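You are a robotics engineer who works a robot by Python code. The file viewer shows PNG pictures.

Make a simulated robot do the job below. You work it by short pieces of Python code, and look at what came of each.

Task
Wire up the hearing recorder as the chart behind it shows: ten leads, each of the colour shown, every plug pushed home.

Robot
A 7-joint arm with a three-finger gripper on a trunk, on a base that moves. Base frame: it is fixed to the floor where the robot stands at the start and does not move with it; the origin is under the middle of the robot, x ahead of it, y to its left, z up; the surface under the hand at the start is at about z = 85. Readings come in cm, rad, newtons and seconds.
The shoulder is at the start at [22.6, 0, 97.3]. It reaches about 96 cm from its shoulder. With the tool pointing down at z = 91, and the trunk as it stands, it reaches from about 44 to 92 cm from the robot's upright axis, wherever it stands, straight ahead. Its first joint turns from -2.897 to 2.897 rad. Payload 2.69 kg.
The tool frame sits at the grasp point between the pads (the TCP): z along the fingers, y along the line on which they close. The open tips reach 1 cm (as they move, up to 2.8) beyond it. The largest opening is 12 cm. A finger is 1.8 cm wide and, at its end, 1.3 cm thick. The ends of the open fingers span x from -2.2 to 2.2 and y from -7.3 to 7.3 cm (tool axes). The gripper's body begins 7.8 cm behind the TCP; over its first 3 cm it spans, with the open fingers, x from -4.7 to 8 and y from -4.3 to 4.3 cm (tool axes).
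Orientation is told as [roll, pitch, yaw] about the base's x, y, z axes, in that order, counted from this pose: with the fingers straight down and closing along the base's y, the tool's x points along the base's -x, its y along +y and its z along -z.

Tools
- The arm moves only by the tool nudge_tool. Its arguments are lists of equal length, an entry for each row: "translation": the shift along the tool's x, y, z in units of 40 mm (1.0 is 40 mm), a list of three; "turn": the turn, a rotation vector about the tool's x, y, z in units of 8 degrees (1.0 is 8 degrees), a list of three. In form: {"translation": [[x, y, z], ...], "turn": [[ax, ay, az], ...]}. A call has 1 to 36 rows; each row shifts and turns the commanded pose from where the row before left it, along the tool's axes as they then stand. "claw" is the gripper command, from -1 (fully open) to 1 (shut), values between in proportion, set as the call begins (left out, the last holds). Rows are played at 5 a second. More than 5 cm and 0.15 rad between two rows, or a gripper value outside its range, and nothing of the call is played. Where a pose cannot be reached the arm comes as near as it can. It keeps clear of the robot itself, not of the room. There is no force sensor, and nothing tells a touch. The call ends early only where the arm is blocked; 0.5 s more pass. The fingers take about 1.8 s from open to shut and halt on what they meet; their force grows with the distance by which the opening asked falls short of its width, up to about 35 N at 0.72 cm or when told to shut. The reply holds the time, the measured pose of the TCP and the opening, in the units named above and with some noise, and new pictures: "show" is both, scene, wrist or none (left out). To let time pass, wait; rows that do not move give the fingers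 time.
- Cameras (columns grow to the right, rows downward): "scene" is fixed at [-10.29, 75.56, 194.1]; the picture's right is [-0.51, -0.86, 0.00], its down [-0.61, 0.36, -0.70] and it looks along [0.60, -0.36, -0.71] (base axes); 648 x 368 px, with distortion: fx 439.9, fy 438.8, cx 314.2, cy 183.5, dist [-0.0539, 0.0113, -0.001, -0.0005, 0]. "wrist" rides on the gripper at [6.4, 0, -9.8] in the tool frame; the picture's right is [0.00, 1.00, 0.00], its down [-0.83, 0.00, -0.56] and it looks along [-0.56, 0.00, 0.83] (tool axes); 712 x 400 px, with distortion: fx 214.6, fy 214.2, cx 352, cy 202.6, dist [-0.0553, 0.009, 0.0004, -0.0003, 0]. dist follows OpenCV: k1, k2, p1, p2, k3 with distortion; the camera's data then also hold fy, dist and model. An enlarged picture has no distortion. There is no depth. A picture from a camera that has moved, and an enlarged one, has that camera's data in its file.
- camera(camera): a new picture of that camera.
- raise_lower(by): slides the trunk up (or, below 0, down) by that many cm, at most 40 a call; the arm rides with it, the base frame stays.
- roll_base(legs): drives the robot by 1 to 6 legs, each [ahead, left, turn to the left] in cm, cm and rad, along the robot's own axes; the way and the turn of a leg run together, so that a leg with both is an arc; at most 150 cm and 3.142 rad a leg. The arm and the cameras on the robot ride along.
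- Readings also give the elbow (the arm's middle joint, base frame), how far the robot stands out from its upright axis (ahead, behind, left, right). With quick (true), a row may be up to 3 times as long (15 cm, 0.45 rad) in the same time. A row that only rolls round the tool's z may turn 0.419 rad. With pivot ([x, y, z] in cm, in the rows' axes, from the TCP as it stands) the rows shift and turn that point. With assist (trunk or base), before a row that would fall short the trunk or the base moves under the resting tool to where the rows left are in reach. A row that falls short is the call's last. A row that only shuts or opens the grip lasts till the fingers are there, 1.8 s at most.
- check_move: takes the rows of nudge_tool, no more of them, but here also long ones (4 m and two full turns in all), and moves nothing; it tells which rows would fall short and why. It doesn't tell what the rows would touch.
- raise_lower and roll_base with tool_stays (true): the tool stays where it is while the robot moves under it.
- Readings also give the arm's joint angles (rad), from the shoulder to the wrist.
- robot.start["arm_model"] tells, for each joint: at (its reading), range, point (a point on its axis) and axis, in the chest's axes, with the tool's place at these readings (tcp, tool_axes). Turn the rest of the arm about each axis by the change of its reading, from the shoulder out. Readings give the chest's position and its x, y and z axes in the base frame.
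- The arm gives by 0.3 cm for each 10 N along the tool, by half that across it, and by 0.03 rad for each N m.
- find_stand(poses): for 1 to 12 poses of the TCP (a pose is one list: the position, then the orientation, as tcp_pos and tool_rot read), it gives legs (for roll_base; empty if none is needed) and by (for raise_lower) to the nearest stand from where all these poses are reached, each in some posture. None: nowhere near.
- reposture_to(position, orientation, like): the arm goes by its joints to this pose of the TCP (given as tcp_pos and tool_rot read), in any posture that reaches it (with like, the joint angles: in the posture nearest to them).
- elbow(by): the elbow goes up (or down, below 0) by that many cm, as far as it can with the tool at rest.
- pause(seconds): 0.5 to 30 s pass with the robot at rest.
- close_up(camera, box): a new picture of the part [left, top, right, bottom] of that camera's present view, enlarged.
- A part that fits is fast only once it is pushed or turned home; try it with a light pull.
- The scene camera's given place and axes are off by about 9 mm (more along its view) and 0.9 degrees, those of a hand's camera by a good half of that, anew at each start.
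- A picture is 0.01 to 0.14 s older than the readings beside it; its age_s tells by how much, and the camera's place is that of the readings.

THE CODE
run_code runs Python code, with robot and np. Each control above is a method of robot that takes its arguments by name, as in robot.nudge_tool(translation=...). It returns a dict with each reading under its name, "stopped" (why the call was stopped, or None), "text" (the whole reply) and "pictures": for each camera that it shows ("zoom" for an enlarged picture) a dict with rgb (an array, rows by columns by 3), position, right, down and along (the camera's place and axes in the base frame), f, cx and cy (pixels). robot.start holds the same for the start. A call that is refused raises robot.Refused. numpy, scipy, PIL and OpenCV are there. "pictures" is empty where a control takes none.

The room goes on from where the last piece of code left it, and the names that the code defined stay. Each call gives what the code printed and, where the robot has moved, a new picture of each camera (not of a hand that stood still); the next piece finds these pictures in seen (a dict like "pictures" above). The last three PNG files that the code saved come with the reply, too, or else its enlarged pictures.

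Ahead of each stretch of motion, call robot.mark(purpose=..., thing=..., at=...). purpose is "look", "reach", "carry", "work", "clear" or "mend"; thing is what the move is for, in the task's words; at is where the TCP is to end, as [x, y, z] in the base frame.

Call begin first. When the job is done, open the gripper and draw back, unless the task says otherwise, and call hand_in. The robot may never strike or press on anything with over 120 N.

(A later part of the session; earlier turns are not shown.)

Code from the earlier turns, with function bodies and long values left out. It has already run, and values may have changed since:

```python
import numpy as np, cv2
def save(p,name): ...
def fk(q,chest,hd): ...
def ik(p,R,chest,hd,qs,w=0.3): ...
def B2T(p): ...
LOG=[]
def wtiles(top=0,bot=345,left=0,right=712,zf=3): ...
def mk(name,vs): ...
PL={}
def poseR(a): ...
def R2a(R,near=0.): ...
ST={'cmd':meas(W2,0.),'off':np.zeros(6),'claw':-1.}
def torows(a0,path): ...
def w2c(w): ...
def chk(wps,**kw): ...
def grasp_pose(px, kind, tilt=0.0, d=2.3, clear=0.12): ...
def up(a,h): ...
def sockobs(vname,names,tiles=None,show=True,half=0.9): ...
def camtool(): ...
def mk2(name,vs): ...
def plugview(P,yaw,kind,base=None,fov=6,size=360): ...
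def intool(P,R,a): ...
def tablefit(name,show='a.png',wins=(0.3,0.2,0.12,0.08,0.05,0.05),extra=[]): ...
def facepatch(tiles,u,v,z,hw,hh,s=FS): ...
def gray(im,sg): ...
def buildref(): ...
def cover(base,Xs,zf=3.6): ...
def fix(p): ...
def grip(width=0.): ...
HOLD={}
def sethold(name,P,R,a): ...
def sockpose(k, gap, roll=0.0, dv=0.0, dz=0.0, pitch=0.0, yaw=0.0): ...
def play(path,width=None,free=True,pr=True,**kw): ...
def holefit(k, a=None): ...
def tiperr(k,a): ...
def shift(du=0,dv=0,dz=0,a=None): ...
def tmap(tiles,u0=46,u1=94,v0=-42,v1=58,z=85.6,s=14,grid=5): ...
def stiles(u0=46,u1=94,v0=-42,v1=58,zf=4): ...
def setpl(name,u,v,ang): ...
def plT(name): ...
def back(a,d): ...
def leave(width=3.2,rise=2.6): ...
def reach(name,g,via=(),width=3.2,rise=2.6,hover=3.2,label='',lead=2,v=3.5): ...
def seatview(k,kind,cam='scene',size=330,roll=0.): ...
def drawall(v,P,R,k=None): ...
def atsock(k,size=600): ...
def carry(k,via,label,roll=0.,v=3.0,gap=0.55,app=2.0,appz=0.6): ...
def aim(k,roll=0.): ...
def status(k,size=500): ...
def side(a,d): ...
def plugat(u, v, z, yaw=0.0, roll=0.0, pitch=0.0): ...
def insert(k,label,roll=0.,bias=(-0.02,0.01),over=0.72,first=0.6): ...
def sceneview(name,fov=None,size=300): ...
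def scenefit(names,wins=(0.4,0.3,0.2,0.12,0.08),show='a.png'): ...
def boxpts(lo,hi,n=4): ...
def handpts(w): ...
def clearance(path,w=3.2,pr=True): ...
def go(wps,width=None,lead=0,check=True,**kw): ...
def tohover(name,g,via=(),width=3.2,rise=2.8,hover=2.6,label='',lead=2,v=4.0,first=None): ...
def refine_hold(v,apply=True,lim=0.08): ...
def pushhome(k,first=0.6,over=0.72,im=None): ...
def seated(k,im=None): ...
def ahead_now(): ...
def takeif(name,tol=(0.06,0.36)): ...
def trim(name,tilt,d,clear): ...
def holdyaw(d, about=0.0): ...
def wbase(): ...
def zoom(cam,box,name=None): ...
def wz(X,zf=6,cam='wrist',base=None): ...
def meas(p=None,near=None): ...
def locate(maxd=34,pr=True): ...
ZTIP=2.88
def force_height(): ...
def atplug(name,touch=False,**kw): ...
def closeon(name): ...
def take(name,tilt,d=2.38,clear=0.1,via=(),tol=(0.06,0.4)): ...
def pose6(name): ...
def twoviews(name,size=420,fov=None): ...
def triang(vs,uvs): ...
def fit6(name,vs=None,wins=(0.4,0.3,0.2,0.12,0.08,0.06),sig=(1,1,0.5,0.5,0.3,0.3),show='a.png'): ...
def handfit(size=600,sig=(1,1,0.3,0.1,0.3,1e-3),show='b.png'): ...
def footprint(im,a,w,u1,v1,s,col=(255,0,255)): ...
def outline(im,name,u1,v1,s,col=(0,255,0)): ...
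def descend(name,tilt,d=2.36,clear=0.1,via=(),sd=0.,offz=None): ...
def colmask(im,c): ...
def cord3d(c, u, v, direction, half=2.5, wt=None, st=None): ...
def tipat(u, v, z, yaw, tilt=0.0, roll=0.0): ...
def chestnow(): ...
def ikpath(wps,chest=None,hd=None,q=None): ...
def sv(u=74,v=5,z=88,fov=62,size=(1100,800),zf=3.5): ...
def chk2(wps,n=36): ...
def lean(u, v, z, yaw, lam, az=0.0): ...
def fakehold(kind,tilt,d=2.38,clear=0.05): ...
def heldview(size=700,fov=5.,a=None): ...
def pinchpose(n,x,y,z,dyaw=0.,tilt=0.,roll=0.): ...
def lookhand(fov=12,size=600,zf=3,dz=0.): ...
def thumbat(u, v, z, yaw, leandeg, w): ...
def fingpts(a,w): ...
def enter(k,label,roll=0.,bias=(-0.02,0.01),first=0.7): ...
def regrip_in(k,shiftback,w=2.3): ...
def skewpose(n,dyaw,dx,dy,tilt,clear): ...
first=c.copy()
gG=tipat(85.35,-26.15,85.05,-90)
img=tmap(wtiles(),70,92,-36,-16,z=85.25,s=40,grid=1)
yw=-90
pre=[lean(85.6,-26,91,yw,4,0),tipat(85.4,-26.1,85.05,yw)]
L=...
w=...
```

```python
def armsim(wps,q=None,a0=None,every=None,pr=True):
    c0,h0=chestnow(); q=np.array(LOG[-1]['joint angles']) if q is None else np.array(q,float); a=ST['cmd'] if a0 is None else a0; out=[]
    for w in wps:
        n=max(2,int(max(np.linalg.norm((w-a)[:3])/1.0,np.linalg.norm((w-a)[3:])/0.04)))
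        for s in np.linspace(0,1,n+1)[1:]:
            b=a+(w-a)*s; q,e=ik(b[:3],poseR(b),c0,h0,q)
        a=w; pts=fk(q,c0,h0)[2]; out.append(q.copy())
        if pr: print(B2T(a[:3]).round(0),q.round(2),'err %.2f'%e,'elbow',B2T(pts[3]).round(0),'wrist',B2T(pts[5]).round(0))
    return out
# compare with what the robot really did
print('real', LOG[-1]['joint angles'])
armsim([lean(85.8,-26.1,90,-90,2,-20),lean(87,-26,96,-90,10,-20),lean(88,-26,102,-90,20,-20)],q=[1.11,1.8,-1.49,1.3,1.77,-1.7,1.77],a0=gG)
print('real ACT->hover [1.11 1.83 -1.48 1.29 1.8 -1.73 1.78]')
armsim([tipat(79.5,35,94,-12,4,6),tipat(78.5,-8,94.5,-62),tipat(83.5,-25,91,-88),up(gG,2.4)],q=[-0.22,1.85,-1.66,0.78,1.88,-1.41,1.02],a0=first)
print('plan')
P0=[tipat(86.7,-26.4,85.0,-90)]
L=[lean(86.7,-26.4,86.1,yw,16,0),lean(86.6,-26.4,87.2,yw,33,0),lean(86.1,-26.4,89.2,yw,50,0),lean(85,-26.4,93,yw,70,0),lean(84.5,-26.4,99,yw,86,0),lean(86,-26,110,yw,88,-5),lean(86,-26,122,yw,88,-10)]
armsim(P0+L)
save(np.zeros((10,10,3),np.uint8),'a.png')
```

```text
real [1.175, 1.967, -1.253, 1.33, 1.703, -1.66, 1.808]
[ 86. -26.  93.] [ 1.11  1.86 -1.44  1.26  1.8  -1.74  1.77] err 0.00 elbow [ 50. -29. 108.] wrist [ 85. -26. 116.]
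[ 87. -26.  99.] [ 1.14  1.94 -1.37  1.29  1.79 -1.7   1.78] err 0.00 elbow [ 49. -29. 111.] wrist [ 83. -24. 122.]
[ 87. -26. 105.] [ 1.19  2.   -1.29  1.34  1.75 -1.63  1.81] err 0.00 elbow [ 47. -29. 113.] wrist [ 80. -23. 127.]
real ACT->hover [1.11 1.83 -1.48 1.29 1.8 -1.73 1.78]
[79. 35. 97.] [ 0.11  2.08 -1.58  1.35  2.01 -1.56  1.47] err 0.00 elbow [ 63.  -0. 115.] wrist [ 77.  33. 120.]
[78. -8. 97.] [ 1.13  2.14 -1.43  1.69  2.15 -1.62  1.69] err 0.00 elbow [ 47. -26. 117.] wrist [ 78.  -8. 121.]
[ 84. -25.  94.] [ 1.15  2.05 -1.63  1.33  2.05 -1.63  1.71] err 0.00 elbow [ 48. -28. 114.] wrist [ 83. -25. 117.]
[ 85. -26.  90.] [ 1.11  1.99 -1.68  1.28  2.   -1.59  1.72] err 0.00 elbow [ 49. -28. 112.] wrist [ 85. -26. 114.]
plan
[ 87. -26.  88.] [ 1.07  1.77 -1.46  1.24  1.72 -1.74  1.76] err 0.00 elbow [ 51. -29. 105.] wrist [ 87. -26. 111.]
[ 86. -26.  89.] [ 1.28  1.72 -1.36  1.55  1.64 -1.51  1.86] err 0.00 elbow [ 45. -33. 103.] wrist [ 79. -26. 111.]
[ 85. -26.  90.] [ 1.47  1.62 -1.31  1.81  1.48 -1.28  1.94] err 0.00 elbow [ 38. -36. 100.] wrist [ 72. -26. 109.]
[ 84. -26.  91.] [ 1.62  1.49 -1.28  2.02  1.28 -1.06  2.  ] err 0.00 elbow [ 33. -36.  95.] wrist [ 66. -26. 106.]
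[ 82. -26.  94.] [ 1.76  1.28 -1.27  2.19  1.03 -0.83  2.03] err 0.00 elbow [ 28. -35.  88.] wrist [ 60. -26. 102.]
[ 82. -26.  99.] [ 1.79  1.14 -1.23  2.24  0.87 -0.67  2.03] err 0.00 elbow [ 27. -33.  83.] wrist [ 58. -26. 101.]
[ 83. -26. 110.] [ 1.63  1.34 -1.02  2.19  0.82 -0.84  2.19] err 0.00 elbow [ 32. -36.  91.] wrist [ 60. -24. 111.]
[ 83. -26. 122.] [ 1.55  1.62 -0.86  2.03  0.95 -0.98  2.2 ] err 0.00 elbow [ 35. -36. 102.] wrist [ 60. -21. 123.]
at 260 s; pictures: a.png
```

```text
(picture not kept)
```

```python
gG=tipat(86.62,-26.4,85.0,-90)
ST['off']=np.r_[0.05,-0.03,0,0,0,0]
robot.mark(purpose='mend',thing='green lead, at its bend (slipped from the fingertips)',at=gG[:3].tolist())
go([lean(86.7,-26.4,90,yw,5,0),up(gG,1.6),gG],width=1.6,v=[3.2,2.2,0.9],ramp=1.5)
a=locate(); im0=lookhand(8,500,4)
grip(0.2); w=ST['last']['width']; im1=lookhand(8,500,4)
save(np.hstack([im0,im1]),'a.png')
if 0.15<w<0.55:
    L=[lean(86.6,-26.4,86.1,yw,16,0),lean(86.5,-26.4,87.2,yw,33,0),lean(86.1,-26.4,89.2,yw,51,0),lean(85.3,-26.4,92.8,yw,71,0),lean(84.5,-26.4,97.5,yw,88,0)]
    robot.mark(purpose='carry',thing='green lead (drawn out of the pile)',at=L[-1][:3].tolist())
    go(L,v=2.6,w=0.14,ramp=1.2); a=locate()
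    save(np.hstack([im0,im1,lookhand(8,500,4)]),'a.png')
    save(sv(72,-24,92,24,(1100,800),4),'b.png')
```

```text
clear [(('palm', 'spk'), 0.56, 7), (('fing', 'spk'), 1.56, 7), (('wrist', 'spk'), 1.57, 7)]
t 262.2 rows 9 w 1.60 err [ 0.079 -0.215  0.253  0.001  0.003  0.006] q [ 1.07  1.77 -1.45  1.23  1.71 -1.74  1.75] elb [ 57. -15. 105.]
loc n=1 rms 0.001 d [ 0.09  0.18 -0.04] sd [0.06 0.03 0.09] | T [ 86.69 -26.4   88.01] -cmd [ 0.122 -0.011  0.214  0.001  0.003  0.006]
t 263.0 width 0.0 None
at 263 s; pictures: scene, wrist, a.png
```

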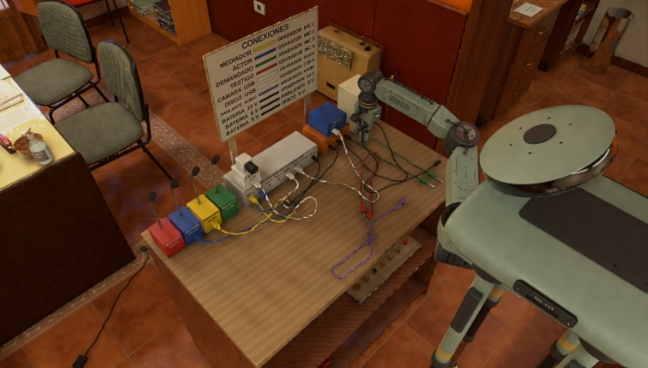

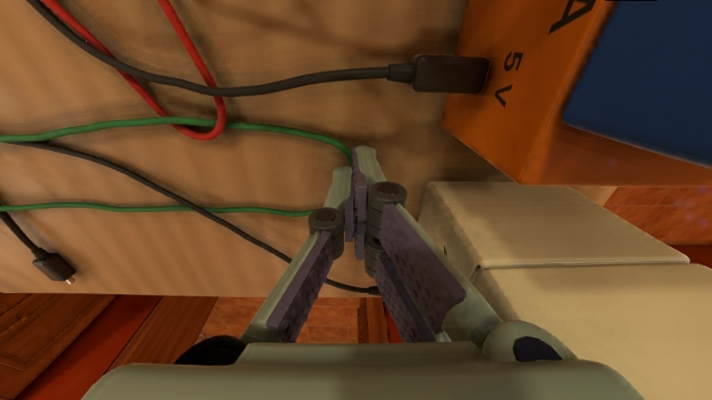

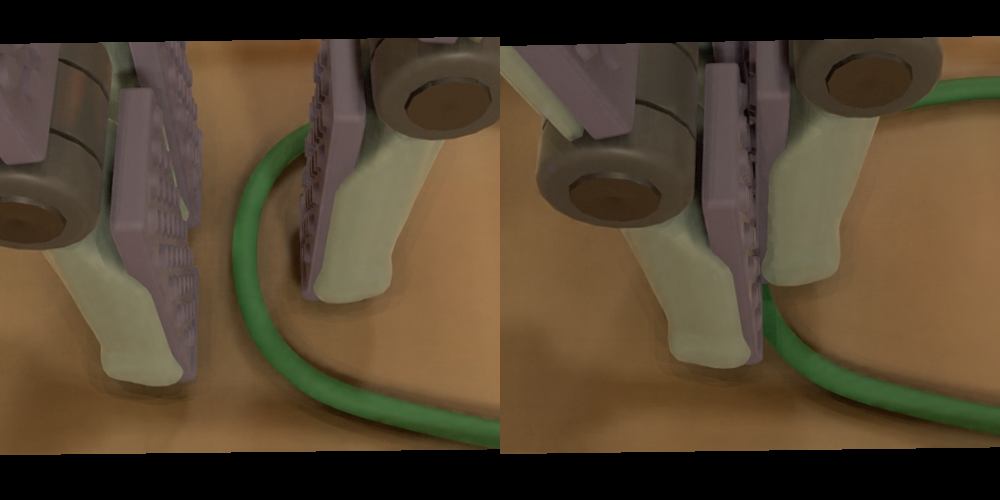

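```python
setpl('Ga',55.8,-24.4,180); setpl('Gb',55.2,-28.7,180); scenefit(['Ga','Gb'],show='b.png',wins=(0.8,0.6,0.4,0.3,0.2,0.12,0.08))
for yy in (180,-180):
    u,v,an=plT('Ga'); setpl('Ga',u,v,yy+((an+180+180)%360-180)); g=grasp_pose(PL['Ga'],'jack',tilt=0.105,d=2.38,clear=0.05)
    wps=[up(ST['cmd'],3),tipat(72,-26,92,(yy-90)/2,3),up(g,2.6),g]
    print(yy,plT('Ga'),chk2(wps)); armsim(wps)
save(tmap(stiles(49,70,-41,-12,zf=6),49,70,-41,-12,s=36,grid=1),'a.png')
```

```text
Ga [ 56.546 -24.267 182.759] moved [0.688 0.318 0.048] res 0.015
Gb [ 55.798 -28.572 179.741] moved [ 0.546  0.276 -0.005] res 0.016
180 [ 56.546 -24.267 182.759] every row is in reach
[ 87. -26.  91.] [ 1.06  1.8  -1.43  1.2   1.74 -1.79  1.74] err 0.00 elbow [ 51. -29. 106.] wrist [ 87. -26. 114.]
[ 72. -26.  95.] [ 1.44  1.69 -1.12  1.72  1.79 -1.94 -0.43] err 0.00 elbow [ 39. -35. 103.] wrist [ 71. -27. 118.]
[ 59. -24.  91.] [ 1.69  1.64 -1.13  2.09  1.91 -2.01 -2.71] err 0.00 elbow [ 30. -36. 101.] wrist [ 62. -24. 114.]
[ 59. -24.  88.] [ 1.71  1.6  -1.18  2.13  1.86 -1.98 -2.71] err 0.00 elbow [ 30. -36. 100.] wrist [ 62. -24. 111.]
-180 [  56.546  -24.267 -177.241] would fall short: row 10, 11, 12, 13, 14 (row 10: the arm would meet the robot's body; short by 0.9 cm and 0.052 rad; another posture of the arm reach
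[ 87. -26.  91.] [ 1.06  1.8  -1.43  1.2   1.74 -1.79  1.74] err 0.00 elbow [ 51. -29. 106.] wrist [ 87. -26. 114.]
[ 72. -26.  95.] [ 1.45  1.91 -1.32  1.7   1.92 -1.81  2.67] err 0.00 elbow [ 39. -33. 110.] wrist [ 73. -25. 118.]
[ 59. -24.  91.] [ 1.94  2.16 -1.45  2.02  2.25 -1.48  3.  ] err 6.38 elbow [ 24. -29. 118.] wrist [ 60. -30. 114.]
[ 59. -24.  88.] [ 1.93  2.16 -1.52  2.04  2.24 -1.42  3.  ] err 6.40 elbow [ 24. -29. 117.] wrist [ 60. -30. 111.]
at 263 s; pictures: scene, wrist, b.png, a.png
```

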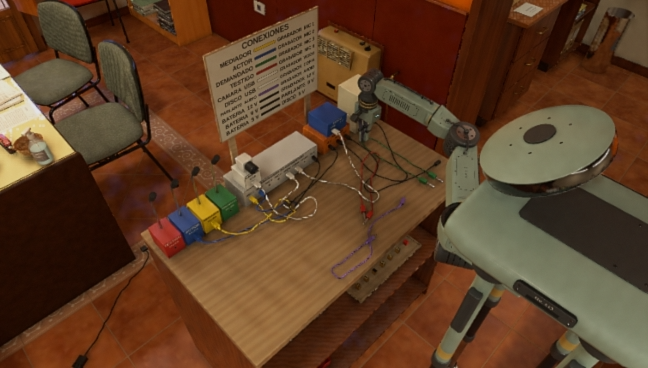

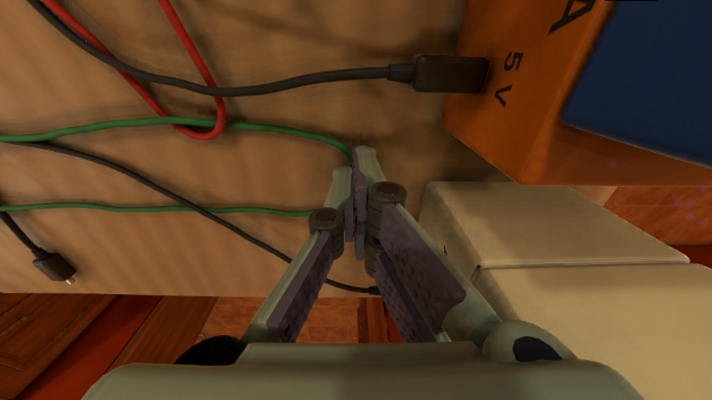

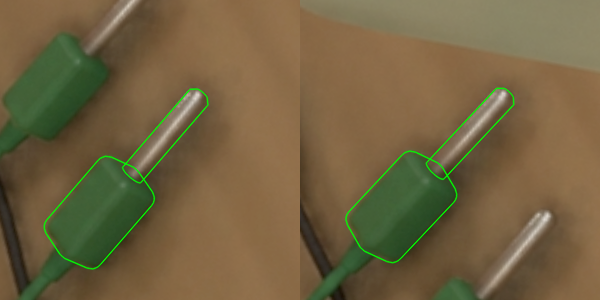

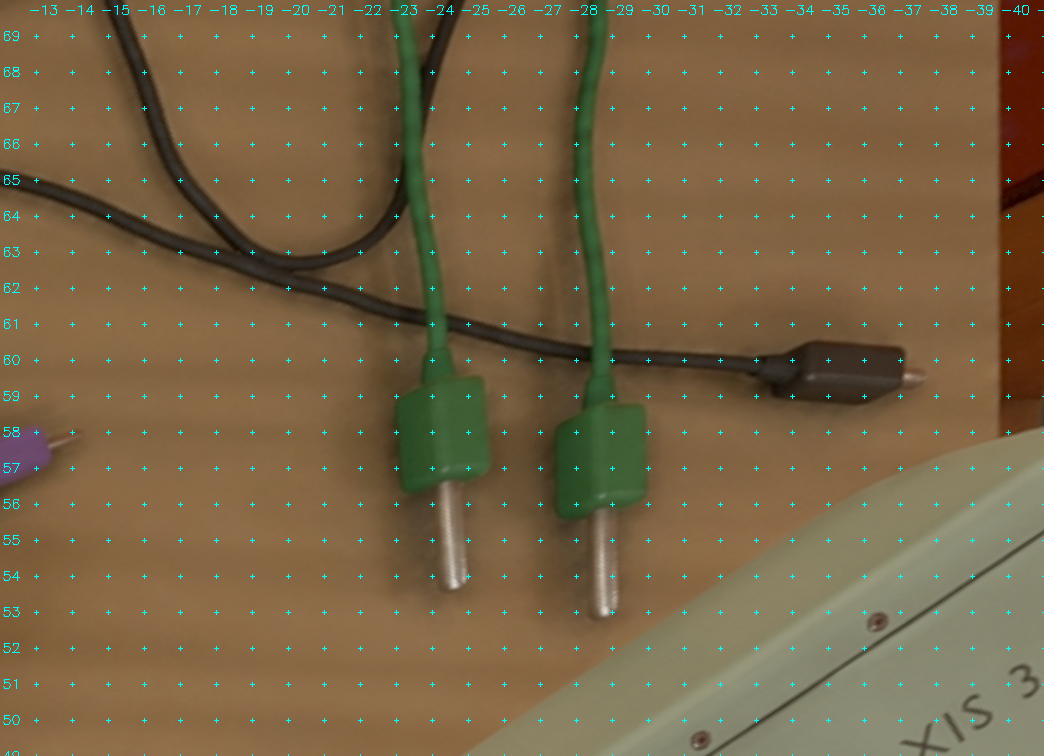

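```python
u,v,an=plT('Ga'); setpl('Ga',u,v,an+360); print(plT('Ga'),plT('Gb'))
g=grasp_pose(PL['Gb'],'jack',tilt=0.06,d=1.5,clear=0.1); c=ST['cmd']+ST['off']
via=[tipat(80,-26.5,90.5,-50),tipat(66,-28,90.5,90,2),tipat(58.5,-28.6,89.3,165,3)]
print(chk2([up(c,2.5)]+via+[up(g,2.4),g,shift(6,-0.3,1,a=g)]))
ST['off']=np.r_[0.03,-0.08,0,0,0,0]
robot.mark(purpose='reach',thing='green lead, right plug (to lift it over the black cord)',at=g[:3].tolist())
go([shift(-0.5,0,2.5,a=c)]+via+[up(g,2.4)],width=2.5,v=[1.8,4,4,4,2.5],w=0.145,ramp=1.5)
a=locate(); tablefit('Gb'); tablefit('Ga',show='c.png'); print(plT('Gb'),plT('Ga'))
g=grasp_pose(PL['Gb'],'jack',tilt=0.06,d=1.5,clear=0.1)
img=tmap(wtiles(),51,65,-36,-20,z=85.25,s=50,grid=1); footprint(img,g,2.5,65,-20,50); save(img,'b.png')
```

```text
[ 56.546 -24.267 182.759] [ 55.798 -28.572 179.741]
every row is in reach
clear [(('palm', 'spk'), 0.7, 0), (('fing', 'spk'), 1.7, 0), (('wrist', 'spk'), 1.71, 0)]
t 270.7 rows 36 w 2.45 err [ 0.166 -0.181 -0.169  0.003 -0.009  0.002] q [ 1.87  1.75 -1.22  2.07  1.92 -1.84 -2.87] elb [ 32. -27. 105.]
loc n=0 rms 0.000 d [-0.06  0.08  0.1 ] sd [0.1  0.09 0.11] | T [ 57.51 -28.63  90.36] -cmd [ 0.082 -0.12  -0.064  0.003 -0.009  0.001]
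Gb moved [-0.055  0.024  0.018] res 0.012
Ga moved [-0.044  0.008  0.026] res 0.010
[ 55.751 -28.535 180.783] [ 56.505 -24.249 184.223]
at 271 s; pictures: scene, wrist, a.png, c.png, b.png
```

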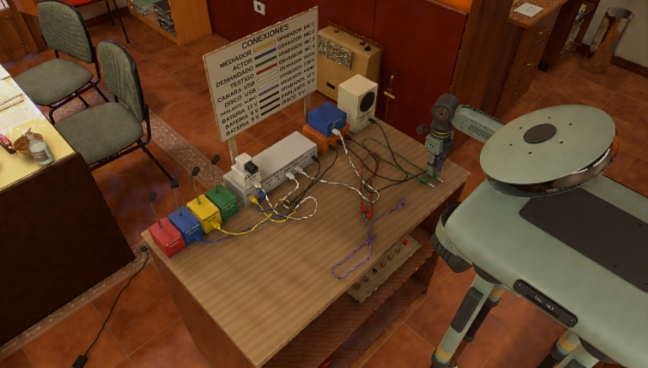

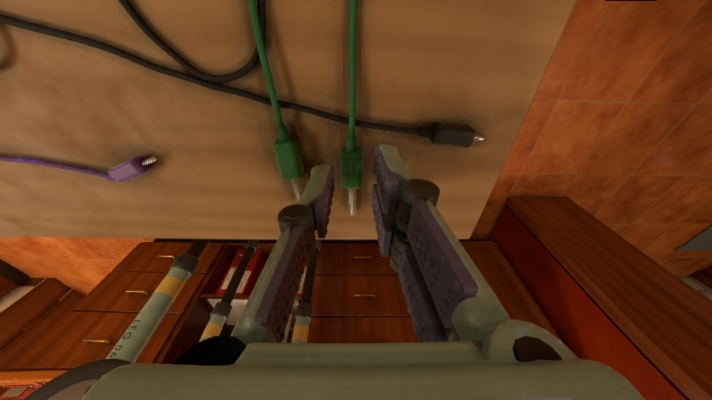

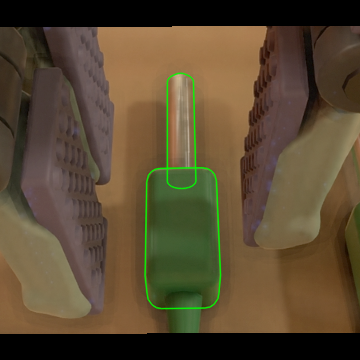

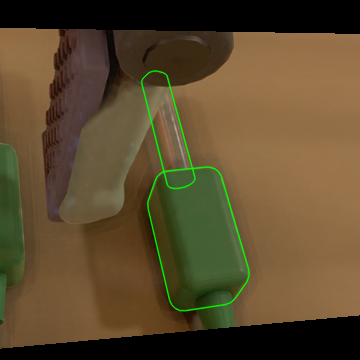

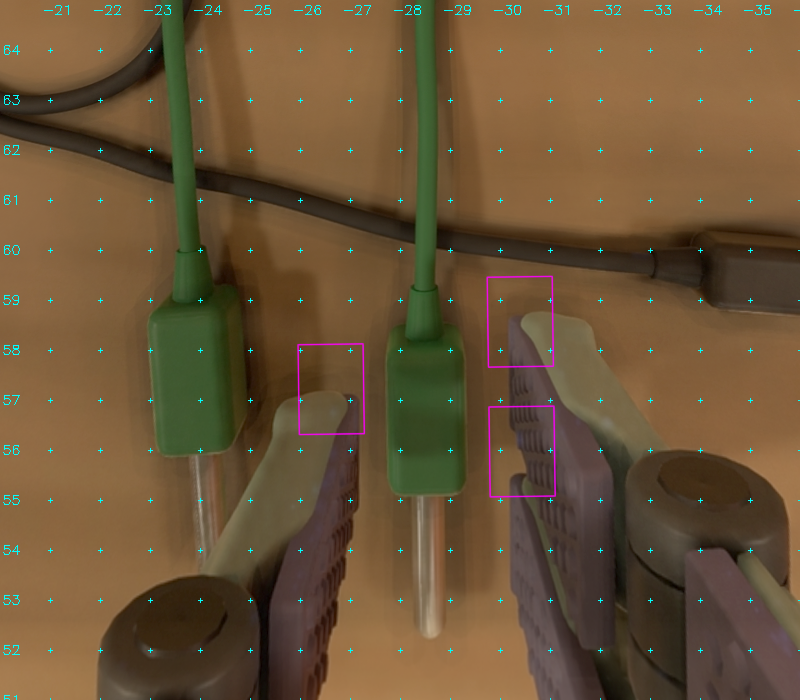

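```python
o=(ST['loc']-ST['cmd'])[:3].copy(); o[2]=0.0; ST['off']=np.r_[o,0,0,0]
g=grasp_pose(PL['Gb'],'jack',tilt=0.06,d=1.5,clear=0.18)
go([g],v=0.9,ramp=1.3); grip(0.); w=ST['last']['width']
if 1.35<w<1.7:
    e=shift(6.5,-0.8,0.05,a=g)
    robot.mark(purpose='carry',thing='green lead, right plug (over the black cord)',at=e[:3].tolist())
    go([shift(0.6,0,1.2,a=g),shift(5.6,-0.7,1.2,a=g),e],v=[1.2,2.0,1.0],ramp=1.4)
    gA=grasp_pose(PL['Ga'],'jack',tilt=0.105,d=1.7,clear=0.05)
    tohover('Ga',gA,via=[],width=2.5,rise=2.2,first=up(e,2.2),hover=2.3,label='green lead, left plug',v=2.2)
    img=tmap(wtiles(),51,68,-34,-17,z=85.25,s=45,grid=1); footprint(img,grasp_pose(PL['Ga'],'jack',tilt=0.105,d=2.38,clear=0.05),2.5,68,-17,45); save(img,'b.png')
    save(tmap(stiles(55,94,-41,-8,zf=5),55,94,-41,-8,s=22,grid=2),'c.png')
```

```text
clear []
t 271.7 rows 4 w 2.45 err [ 0.051  0.002 -0.065 -0.003 -0.007  0.   ] q [ 1.87  1.73 -1.26  2.1   1.88 -1.81 -2.87] elb [ 32. -28. 104.]
t 272.7 width 1.54 None
clear []
t 274.4 rows 7 w 1.54 err [ 0.13  -0.029 -0.131 -0.002 -0.007  0.001] q [ 1.69  1.75 -1.32  1.93  1.85 -1.79 -2.88] elb [ 39. -26. 105.]
clear []
t 276.8 rows 9 w 2.53 err [ 0.087  0.03  -0.116  0.002 -0.011  0.002] q [ 1.78  1.79 -1.22  2.13  1.98 -1.83 -2.8 ] elb [ 35. -27. 106.]
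loc n=0 rms 0.000 d [-0.02 -0.09  0.07] sd [0.08 0.1  0.09] | T [ 58.51 -24.05  90.32] -cmd [ 0.084 -0.063 -0.046  0.002 -0.01   0.003]
Ga moved [ 0.047 -0.079  0.   ] res 0.012
[ 56.531 -24.337 184.249]
at 277 s; pictures: scene, wrist, a.png, b.png, c.png
```

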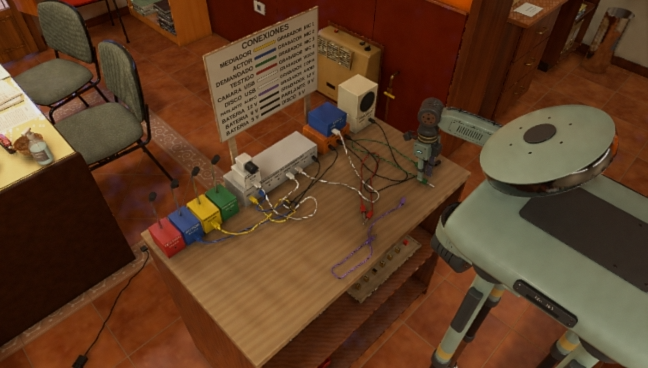

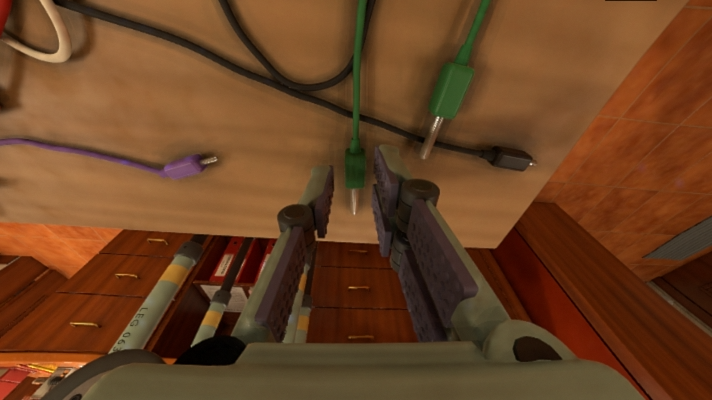

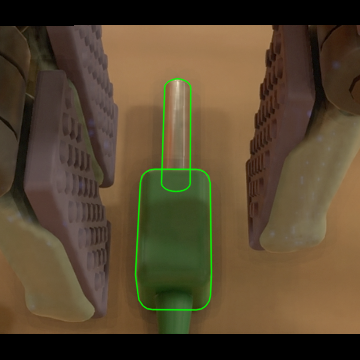

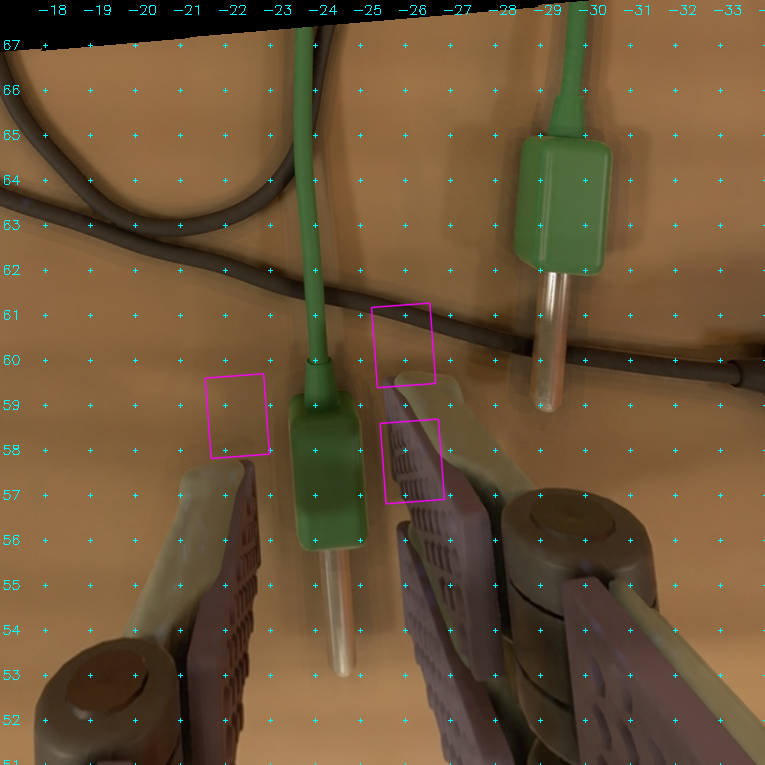

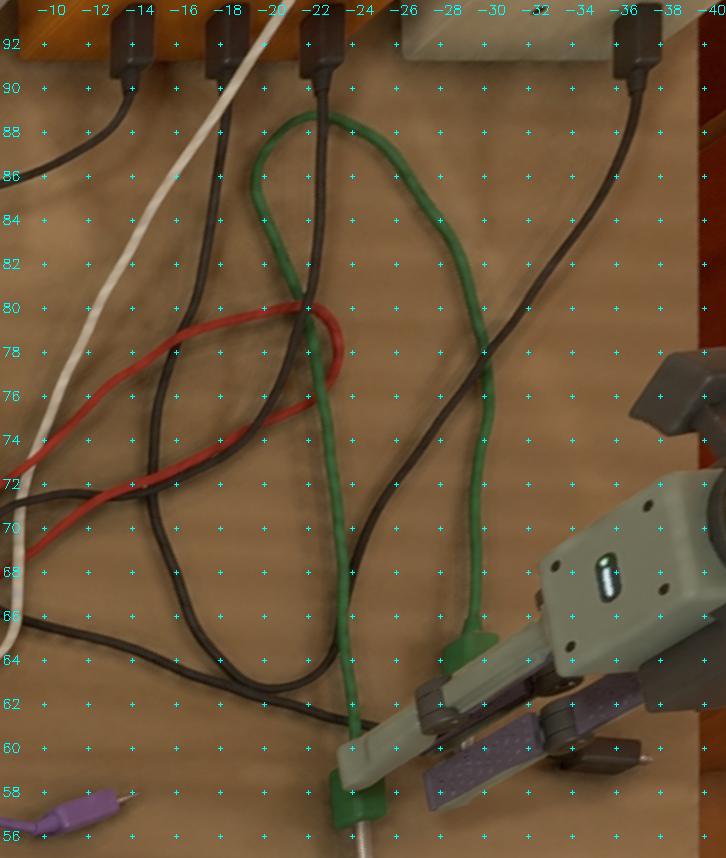

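```python
o=(ST['loc']-ST['cmd'])[:3].copy()
v1=grasp_pose(PL['Ga'],'jack',tilt=0.105,d=1.62,clear=0.2)
ok=take('Ga',0.105,2.42,-0.04,via=[v1])
LG=[tipat(60,-24.2,89.5,178,5),lean(65,-22.5,99,135,8,-25),lean(71,-18,109,85,26,-25),lean(73,-14,120,40,44,-20),lean(73,-12,132,10,60,-17),lean(73,-11,144,-8,74,-15),lean(72,-10,155,-12,84,-14)]
armsim(LG); print(chk2(LG))
```

```text
clear []
t 278.2 rows 5 w 2.53 err [-0.038 -0.062  0.27  -0.004 -0.009  0.004] q [ 1.77  1.76 -1.27  2.14  1.93 -1.8  -2.79] elb [ 36. -27. 105.]
loc n=0 rms 0.000 d [ 0.07 -0.02 -0.15] sd [0.09 0.08 0.13] | T [ 59.19 -24.12  88.06] -cmd [ 0.037 -0.062  0.114 -0.004 -0.01   0.004]
height set by touch, change 0.005
Ga moved [ 0.205  0.14  -0.   ] res 0.013
plug in tool [-2.198 -0.051  2.538] yaw 0.003
ahead -0.02 lowest corner 0.07
NOT CLOSED
[ 60. -24.  92.] [ 1.74  1.83 -1.21  2.05  2.01 -1.84 -2.71] err 0.00 elbow [ 29. -35. 108.] wrist [ 62. -24. 116.]
[ 65. -22. 102.] [ 1.77  2.06 -1.09  1.95  2.11 -1.68 -2.  ] err 0.00 elbow [ 28. -31. 116.] wrist [ 62. -21. 125.]
[ 70. -17. 112.] [ 1.68  2.16 -0.91  1.9   2.01 -1.62 -1.  ] err 0.00 elbow [ 31. -29. 119.] wrist [ 61. -13. 133.]
[ 71. -13. 122.] [ 1.58  2.16 -0.68  1.85  1.82 -1.65 -0.1 ] err 0.00 elbow [ 33. -28. 120.] wrist [ 56.  -8. 139.]
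[ 71. -11. 133.] [ 1.41  2.16 -0.49  1.73  1.56 -1.76  0.42] err 0.00 elbow [ 37. -27. 120.] wrist [ 51.  -5. 145.]
[ 70. -10. 145.] [ 1.    2.16 -0.31  1.53  1.07 -1.96  0.53] err 0.00 elbow [ 47. -23. 120.] wrist [ 49.  -4. 151.]
[ 69.  -9. 155.] [ 0.43  2.16 -0.07  1.4   0.27 -2.01  0.13] err 2.76 elbow [ 57. -11. 120.] wrist [ 47.  -4. 155.]
would fall short: row 33, 34, 35 (row 33: joint 2, 6 at its end (1 is at the shoulder); short by 2.6 cm and 0.052 rad; the last pose is in reach with
at 278 s; pictures: scene, wrist, a.png
```

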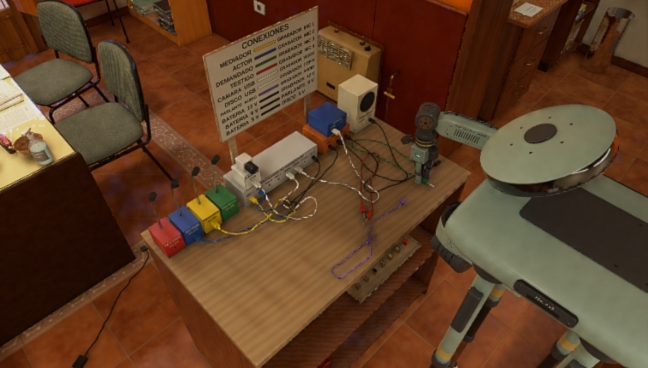

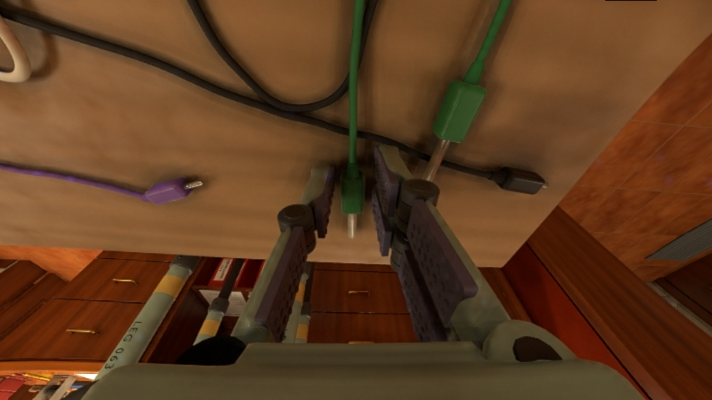

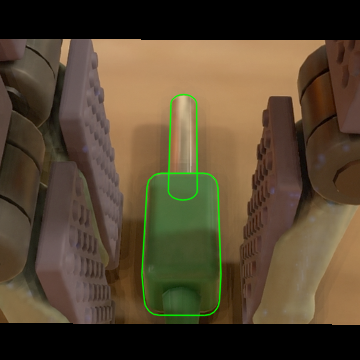

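```python
play([back(ST['cmd'],0.33)]); atplug('Ga',touch=True); im=lookhand(9,500,4); save(im,'b.png'); takeif('Ga',(0.06,0.45))
for L7 in (lean(72,-10,155,-12,98,-14),lean(70,-10,155,-12,92,-14),lean(76,-10,155,-12,92,-14)):
    armsim(LG[:5]+[lean(73,-11,144,-8,78,-15),L7],pr=False); print(chk2(LG[:5]+[lean(73,-11,144,-8,78,-15),L7]))
armsim(LG[:5]+[lean(73,-11,144,-8,80,-15),lean(72,-10,155,-12,98,-14)])
```

```text
t 278.8 rows 1 w 2.48 err [-0.001 -0.168  0.196 -0.004 -0.009  0.006] q [ 1.76  1.76 -1.28  2.13  1.92 -1.81 -2.79] elb [ 36. -27. 106.]
loc n=0 rms 0.000 d [ 0.06  0.05 -0.1 ] sd [0.09 0.09 0.11] | T [ 59.52 -24.14  88.04] -cmd [ 0.051 -0.104  0.092 -0.004 -0.009  0.006]
height set by touch, change 0.025
Ga moved [-0.046 -0.021  0.001] res 0.013
plug in tool [-2.575 -0.092  2.573] yaw 0.004
ahead 0.36 lowest corner 0.07
hold [-2.575 -0.092  2.573] ypr [ 0.004  0.096 -0.005]
pin dy [np.float64(-0.004), np.float64(0.008)] body front dx -0.03
t 279.8 width 1.53 None
pin dy [np.float64(-0.006), np.float64(-0.022)] body front dx 0.23
every row is in reach
would fall short: row 35 (row 35: joint 2, 6 at its end (1 is at the shoulder); short by 1.2 cm and 0.017 rad; the last pose is in reach with the trun
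every row is in reach
[ 60. -24.  92.] [ 1.74  1.83 -1.21  2.05  2.01 -1.84 -2.71] err 0.00 elbow [ 29. -35. 108.] wrist [ 62. -24. 116.]
[ 65. -22. 102.] [ 1.77  2.06 -1.09  1.95  2.11 -1.68 -2.  ] err 0.00 elbow [ 28. -31. 116.] wrist [ 62. -21. 125.]
[ 70. -17. 112.] [ 1.68  2.16 -0.91  1.9   2.01 -1.62 -1.  ] err 0.00 elbow [ 31. -29. 119.] wrist [ 61. -13. 133.]
[ 71. -13. 122.] [ 1.58  2.16 -0.68  1.85  1.82 -1.65 -0.1 ] err 0.00 elbow [ 33. -28. 120.] wrist [ 56.  -8. 139.]
[ 71. -11. 133.] [ 1.41  2.16 -0.49  1.73  1.56 -1.76  0.42] err 0.00 elbow [ 38. -27. 120.] wrist [ 51.  -5. 145.]
[ 70. -10. 144.] [ 1.22  2.16 -0.36  1.65  1.2  -1.74  0.65] err 0.00 elbow [ 42. -26. 120.] wrist [ 48.  -4. 149.]
[ 69.  -9. 155.] [ 0.95  2.16 -0.26  1.56  0.78 -1.69  0.54] err 0.00 elbow [ 48. -22. 120.] wrist [ 47.  -4. 151.]
at 280 s; pictures: scene, wrist, b.png, a.png
```

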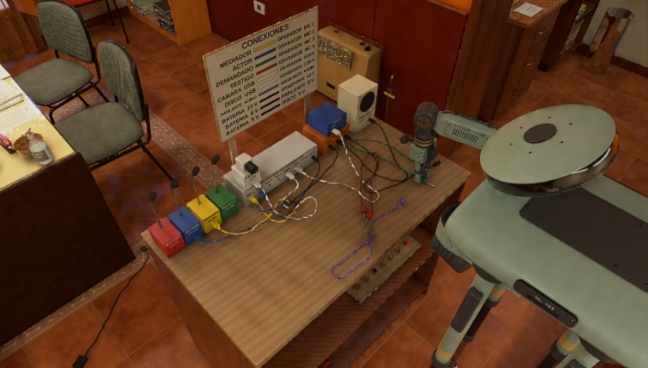

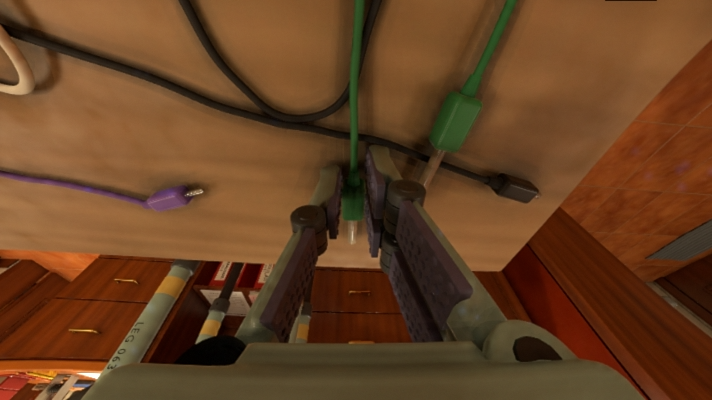

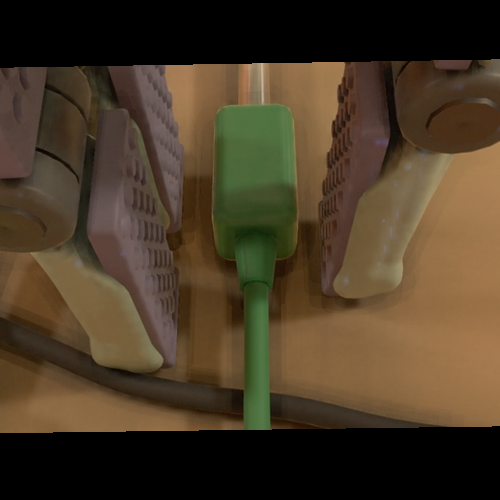

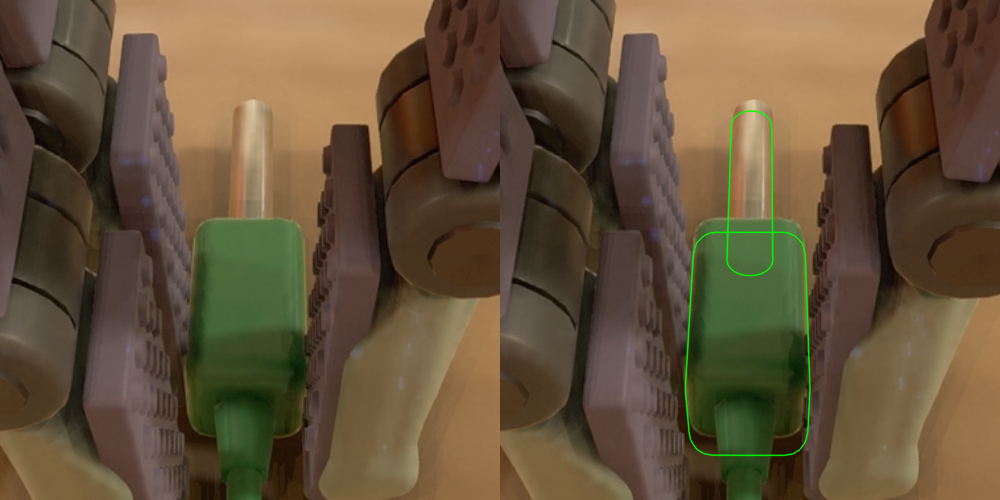

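```python
a=locate(pr=False); force_height(); a=ST['loc']; P,R=tablefit('Ga',show='b.png',wins=(0.4,0.3,0.2,0.12,0.08,0.05)); sethold('Ga',P,R,a)
HOLD['p'][1]=-0.02; x=HOLD['R'][:,0].copy(); x[1]=0; x/=np.linalg.norm(x); y=np.array([0,1.,0]); HOLD['R']=np.c_[x,y,np.cross(x,y)]
v,P,R=heldview(size=400); o,dx=refine_hold(v,False); HOLD['dx0']=dx; im0=drawall(v,P,R)
ST['off']=np.zeros(6)
robot.mark(purpose='carry',thing='green lead (drawn out of the pile by one plug)',at=LG[3][:3].tolist())
go(LG[:4],v=[2,3.4,3.4,3.2],w=0.145,ramp=1.8)
a=locate(pr=False); v,P,R=heldview(size=400); o,dx=refine_hold(v,False); save(np.hstack([im0,drawall(v,P,R)]),'b.png')
save(sv(76,-22,95,28,(1100,900),4),'a.png')
```

```text
height set by touch, change 0.130
Ga moved [-0.2   -0.163 -0.016] res 0.009
hold [-2.841 -0.023  2.628] ypr [-0.011  0.1   -0.004]
pin dy [np.float64(-0.014), np.float64(-0.024)] body front dx -0.018
clear []
t 285.1 rows 24 w 1.53 err [ 0.055 -0.076 -0.039  0.004  0.001 -0.002] q [ 1.35  2.01 -0.6   1.86  1.64 -1.91 -0.06] elb [ 47. -19. 116.]
pin dy [np.float64(0.006), np.float64(0.108)] body front dx 0.002
at 286 s; pictures: scene, wrist, b.png, a.png
```

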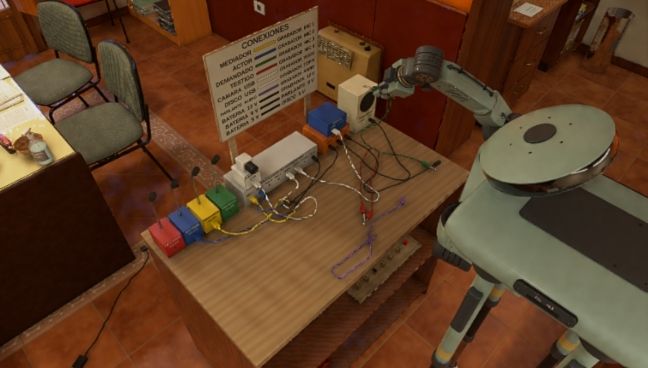

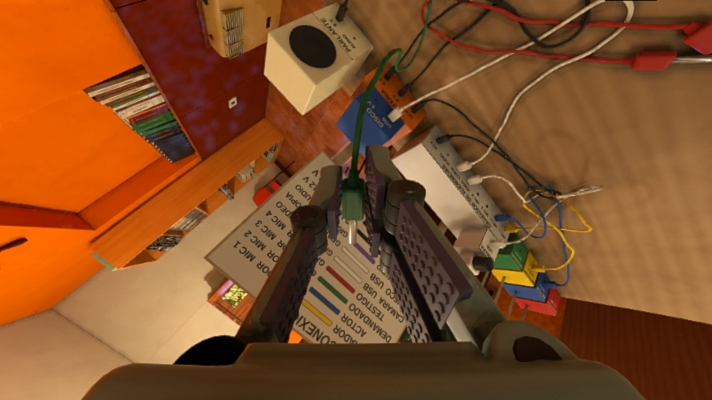

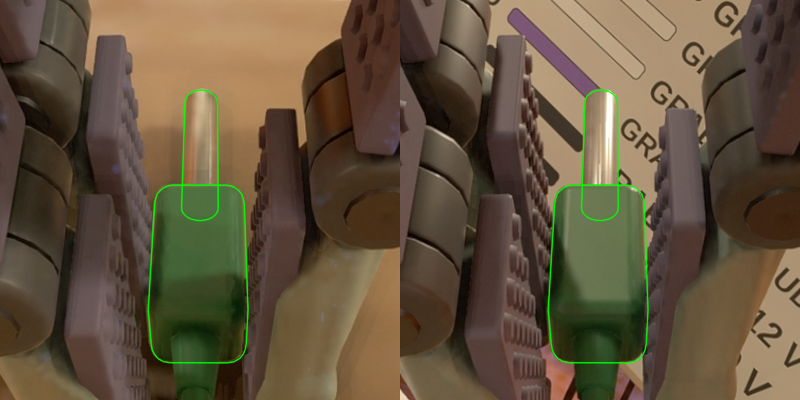

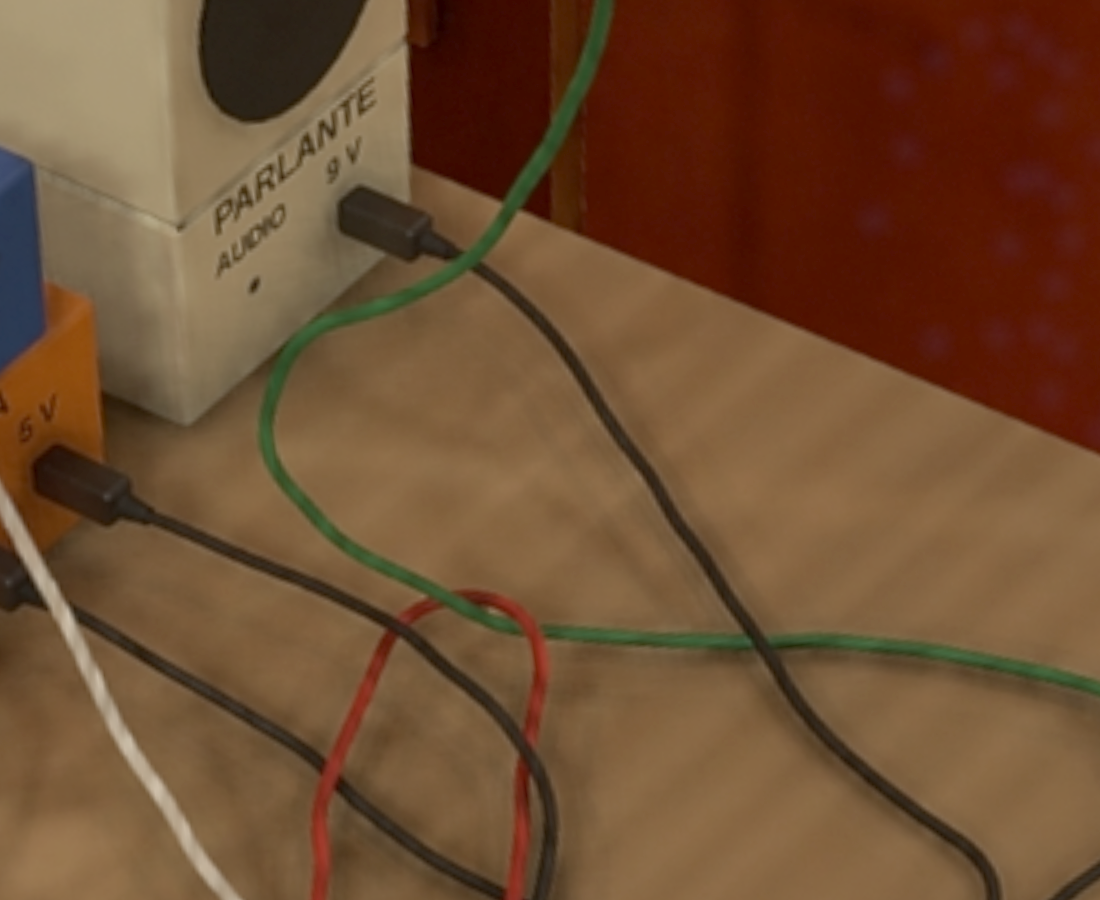

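```python
go([lean(73,-12,132,10,61,-17),lean(73,-11,142,-6,77,-15)],v=2.8,w=0.145,ramp=1.8)
save(sv(76,-22,92,28,(1100,900),4),'a.png')
```

```text
clear []
t 288.4 rows 11 w 1.53 err [-0.019 -0.215 -0.266 -0.001  0.004 -0.002] q [ 1.18  2.12 -0.36  1.69  1.18 -1.82  0.61] elb [ 49. -14. 119.]
at 288 s; pictures: scene, wrist, a.png
```

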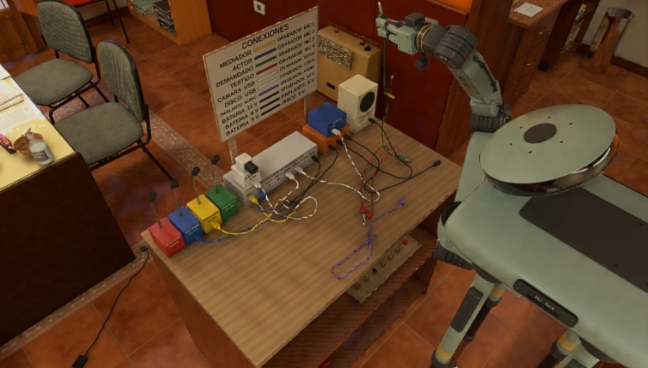

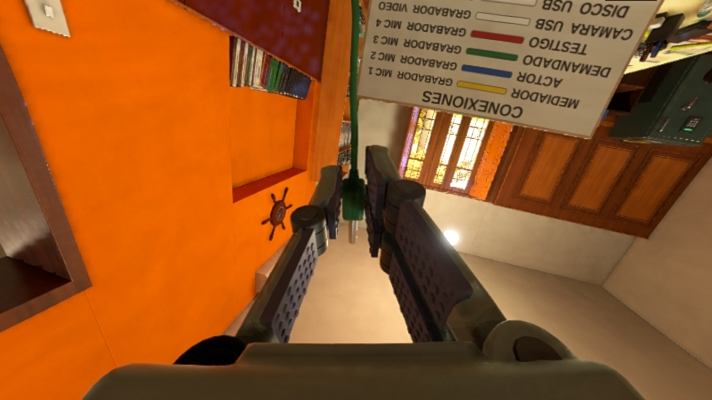

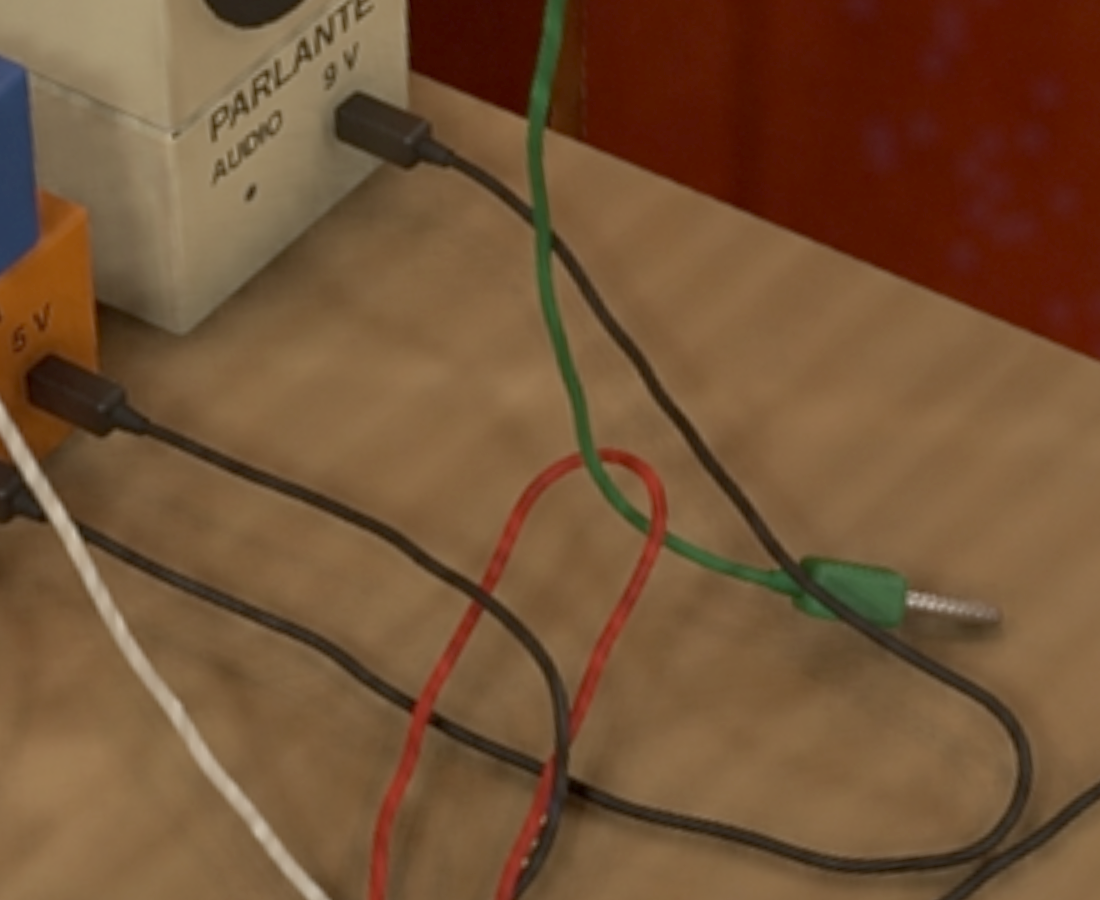

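```python
go([lean(73,-9,148,-8,87,-14),lean(72.5,-7,154,-10,98,-12)],v=1.8,w=0.145,ramp=1.8)
save(sv(76,-22,95,30,(1100,900),4),'a.png')
```

```text
clear []
t 290.7 rows 9 w 1.53 err [ 0.015 -0.129 -0.099  0.001  0.001 -0.001] q [ 0.9   2.15 -0.28  1.61  0.77 -1.71  0.58] elb [ 53.  -8. 120.]
at 292 s; pictures: scene, wrist, a.png
```

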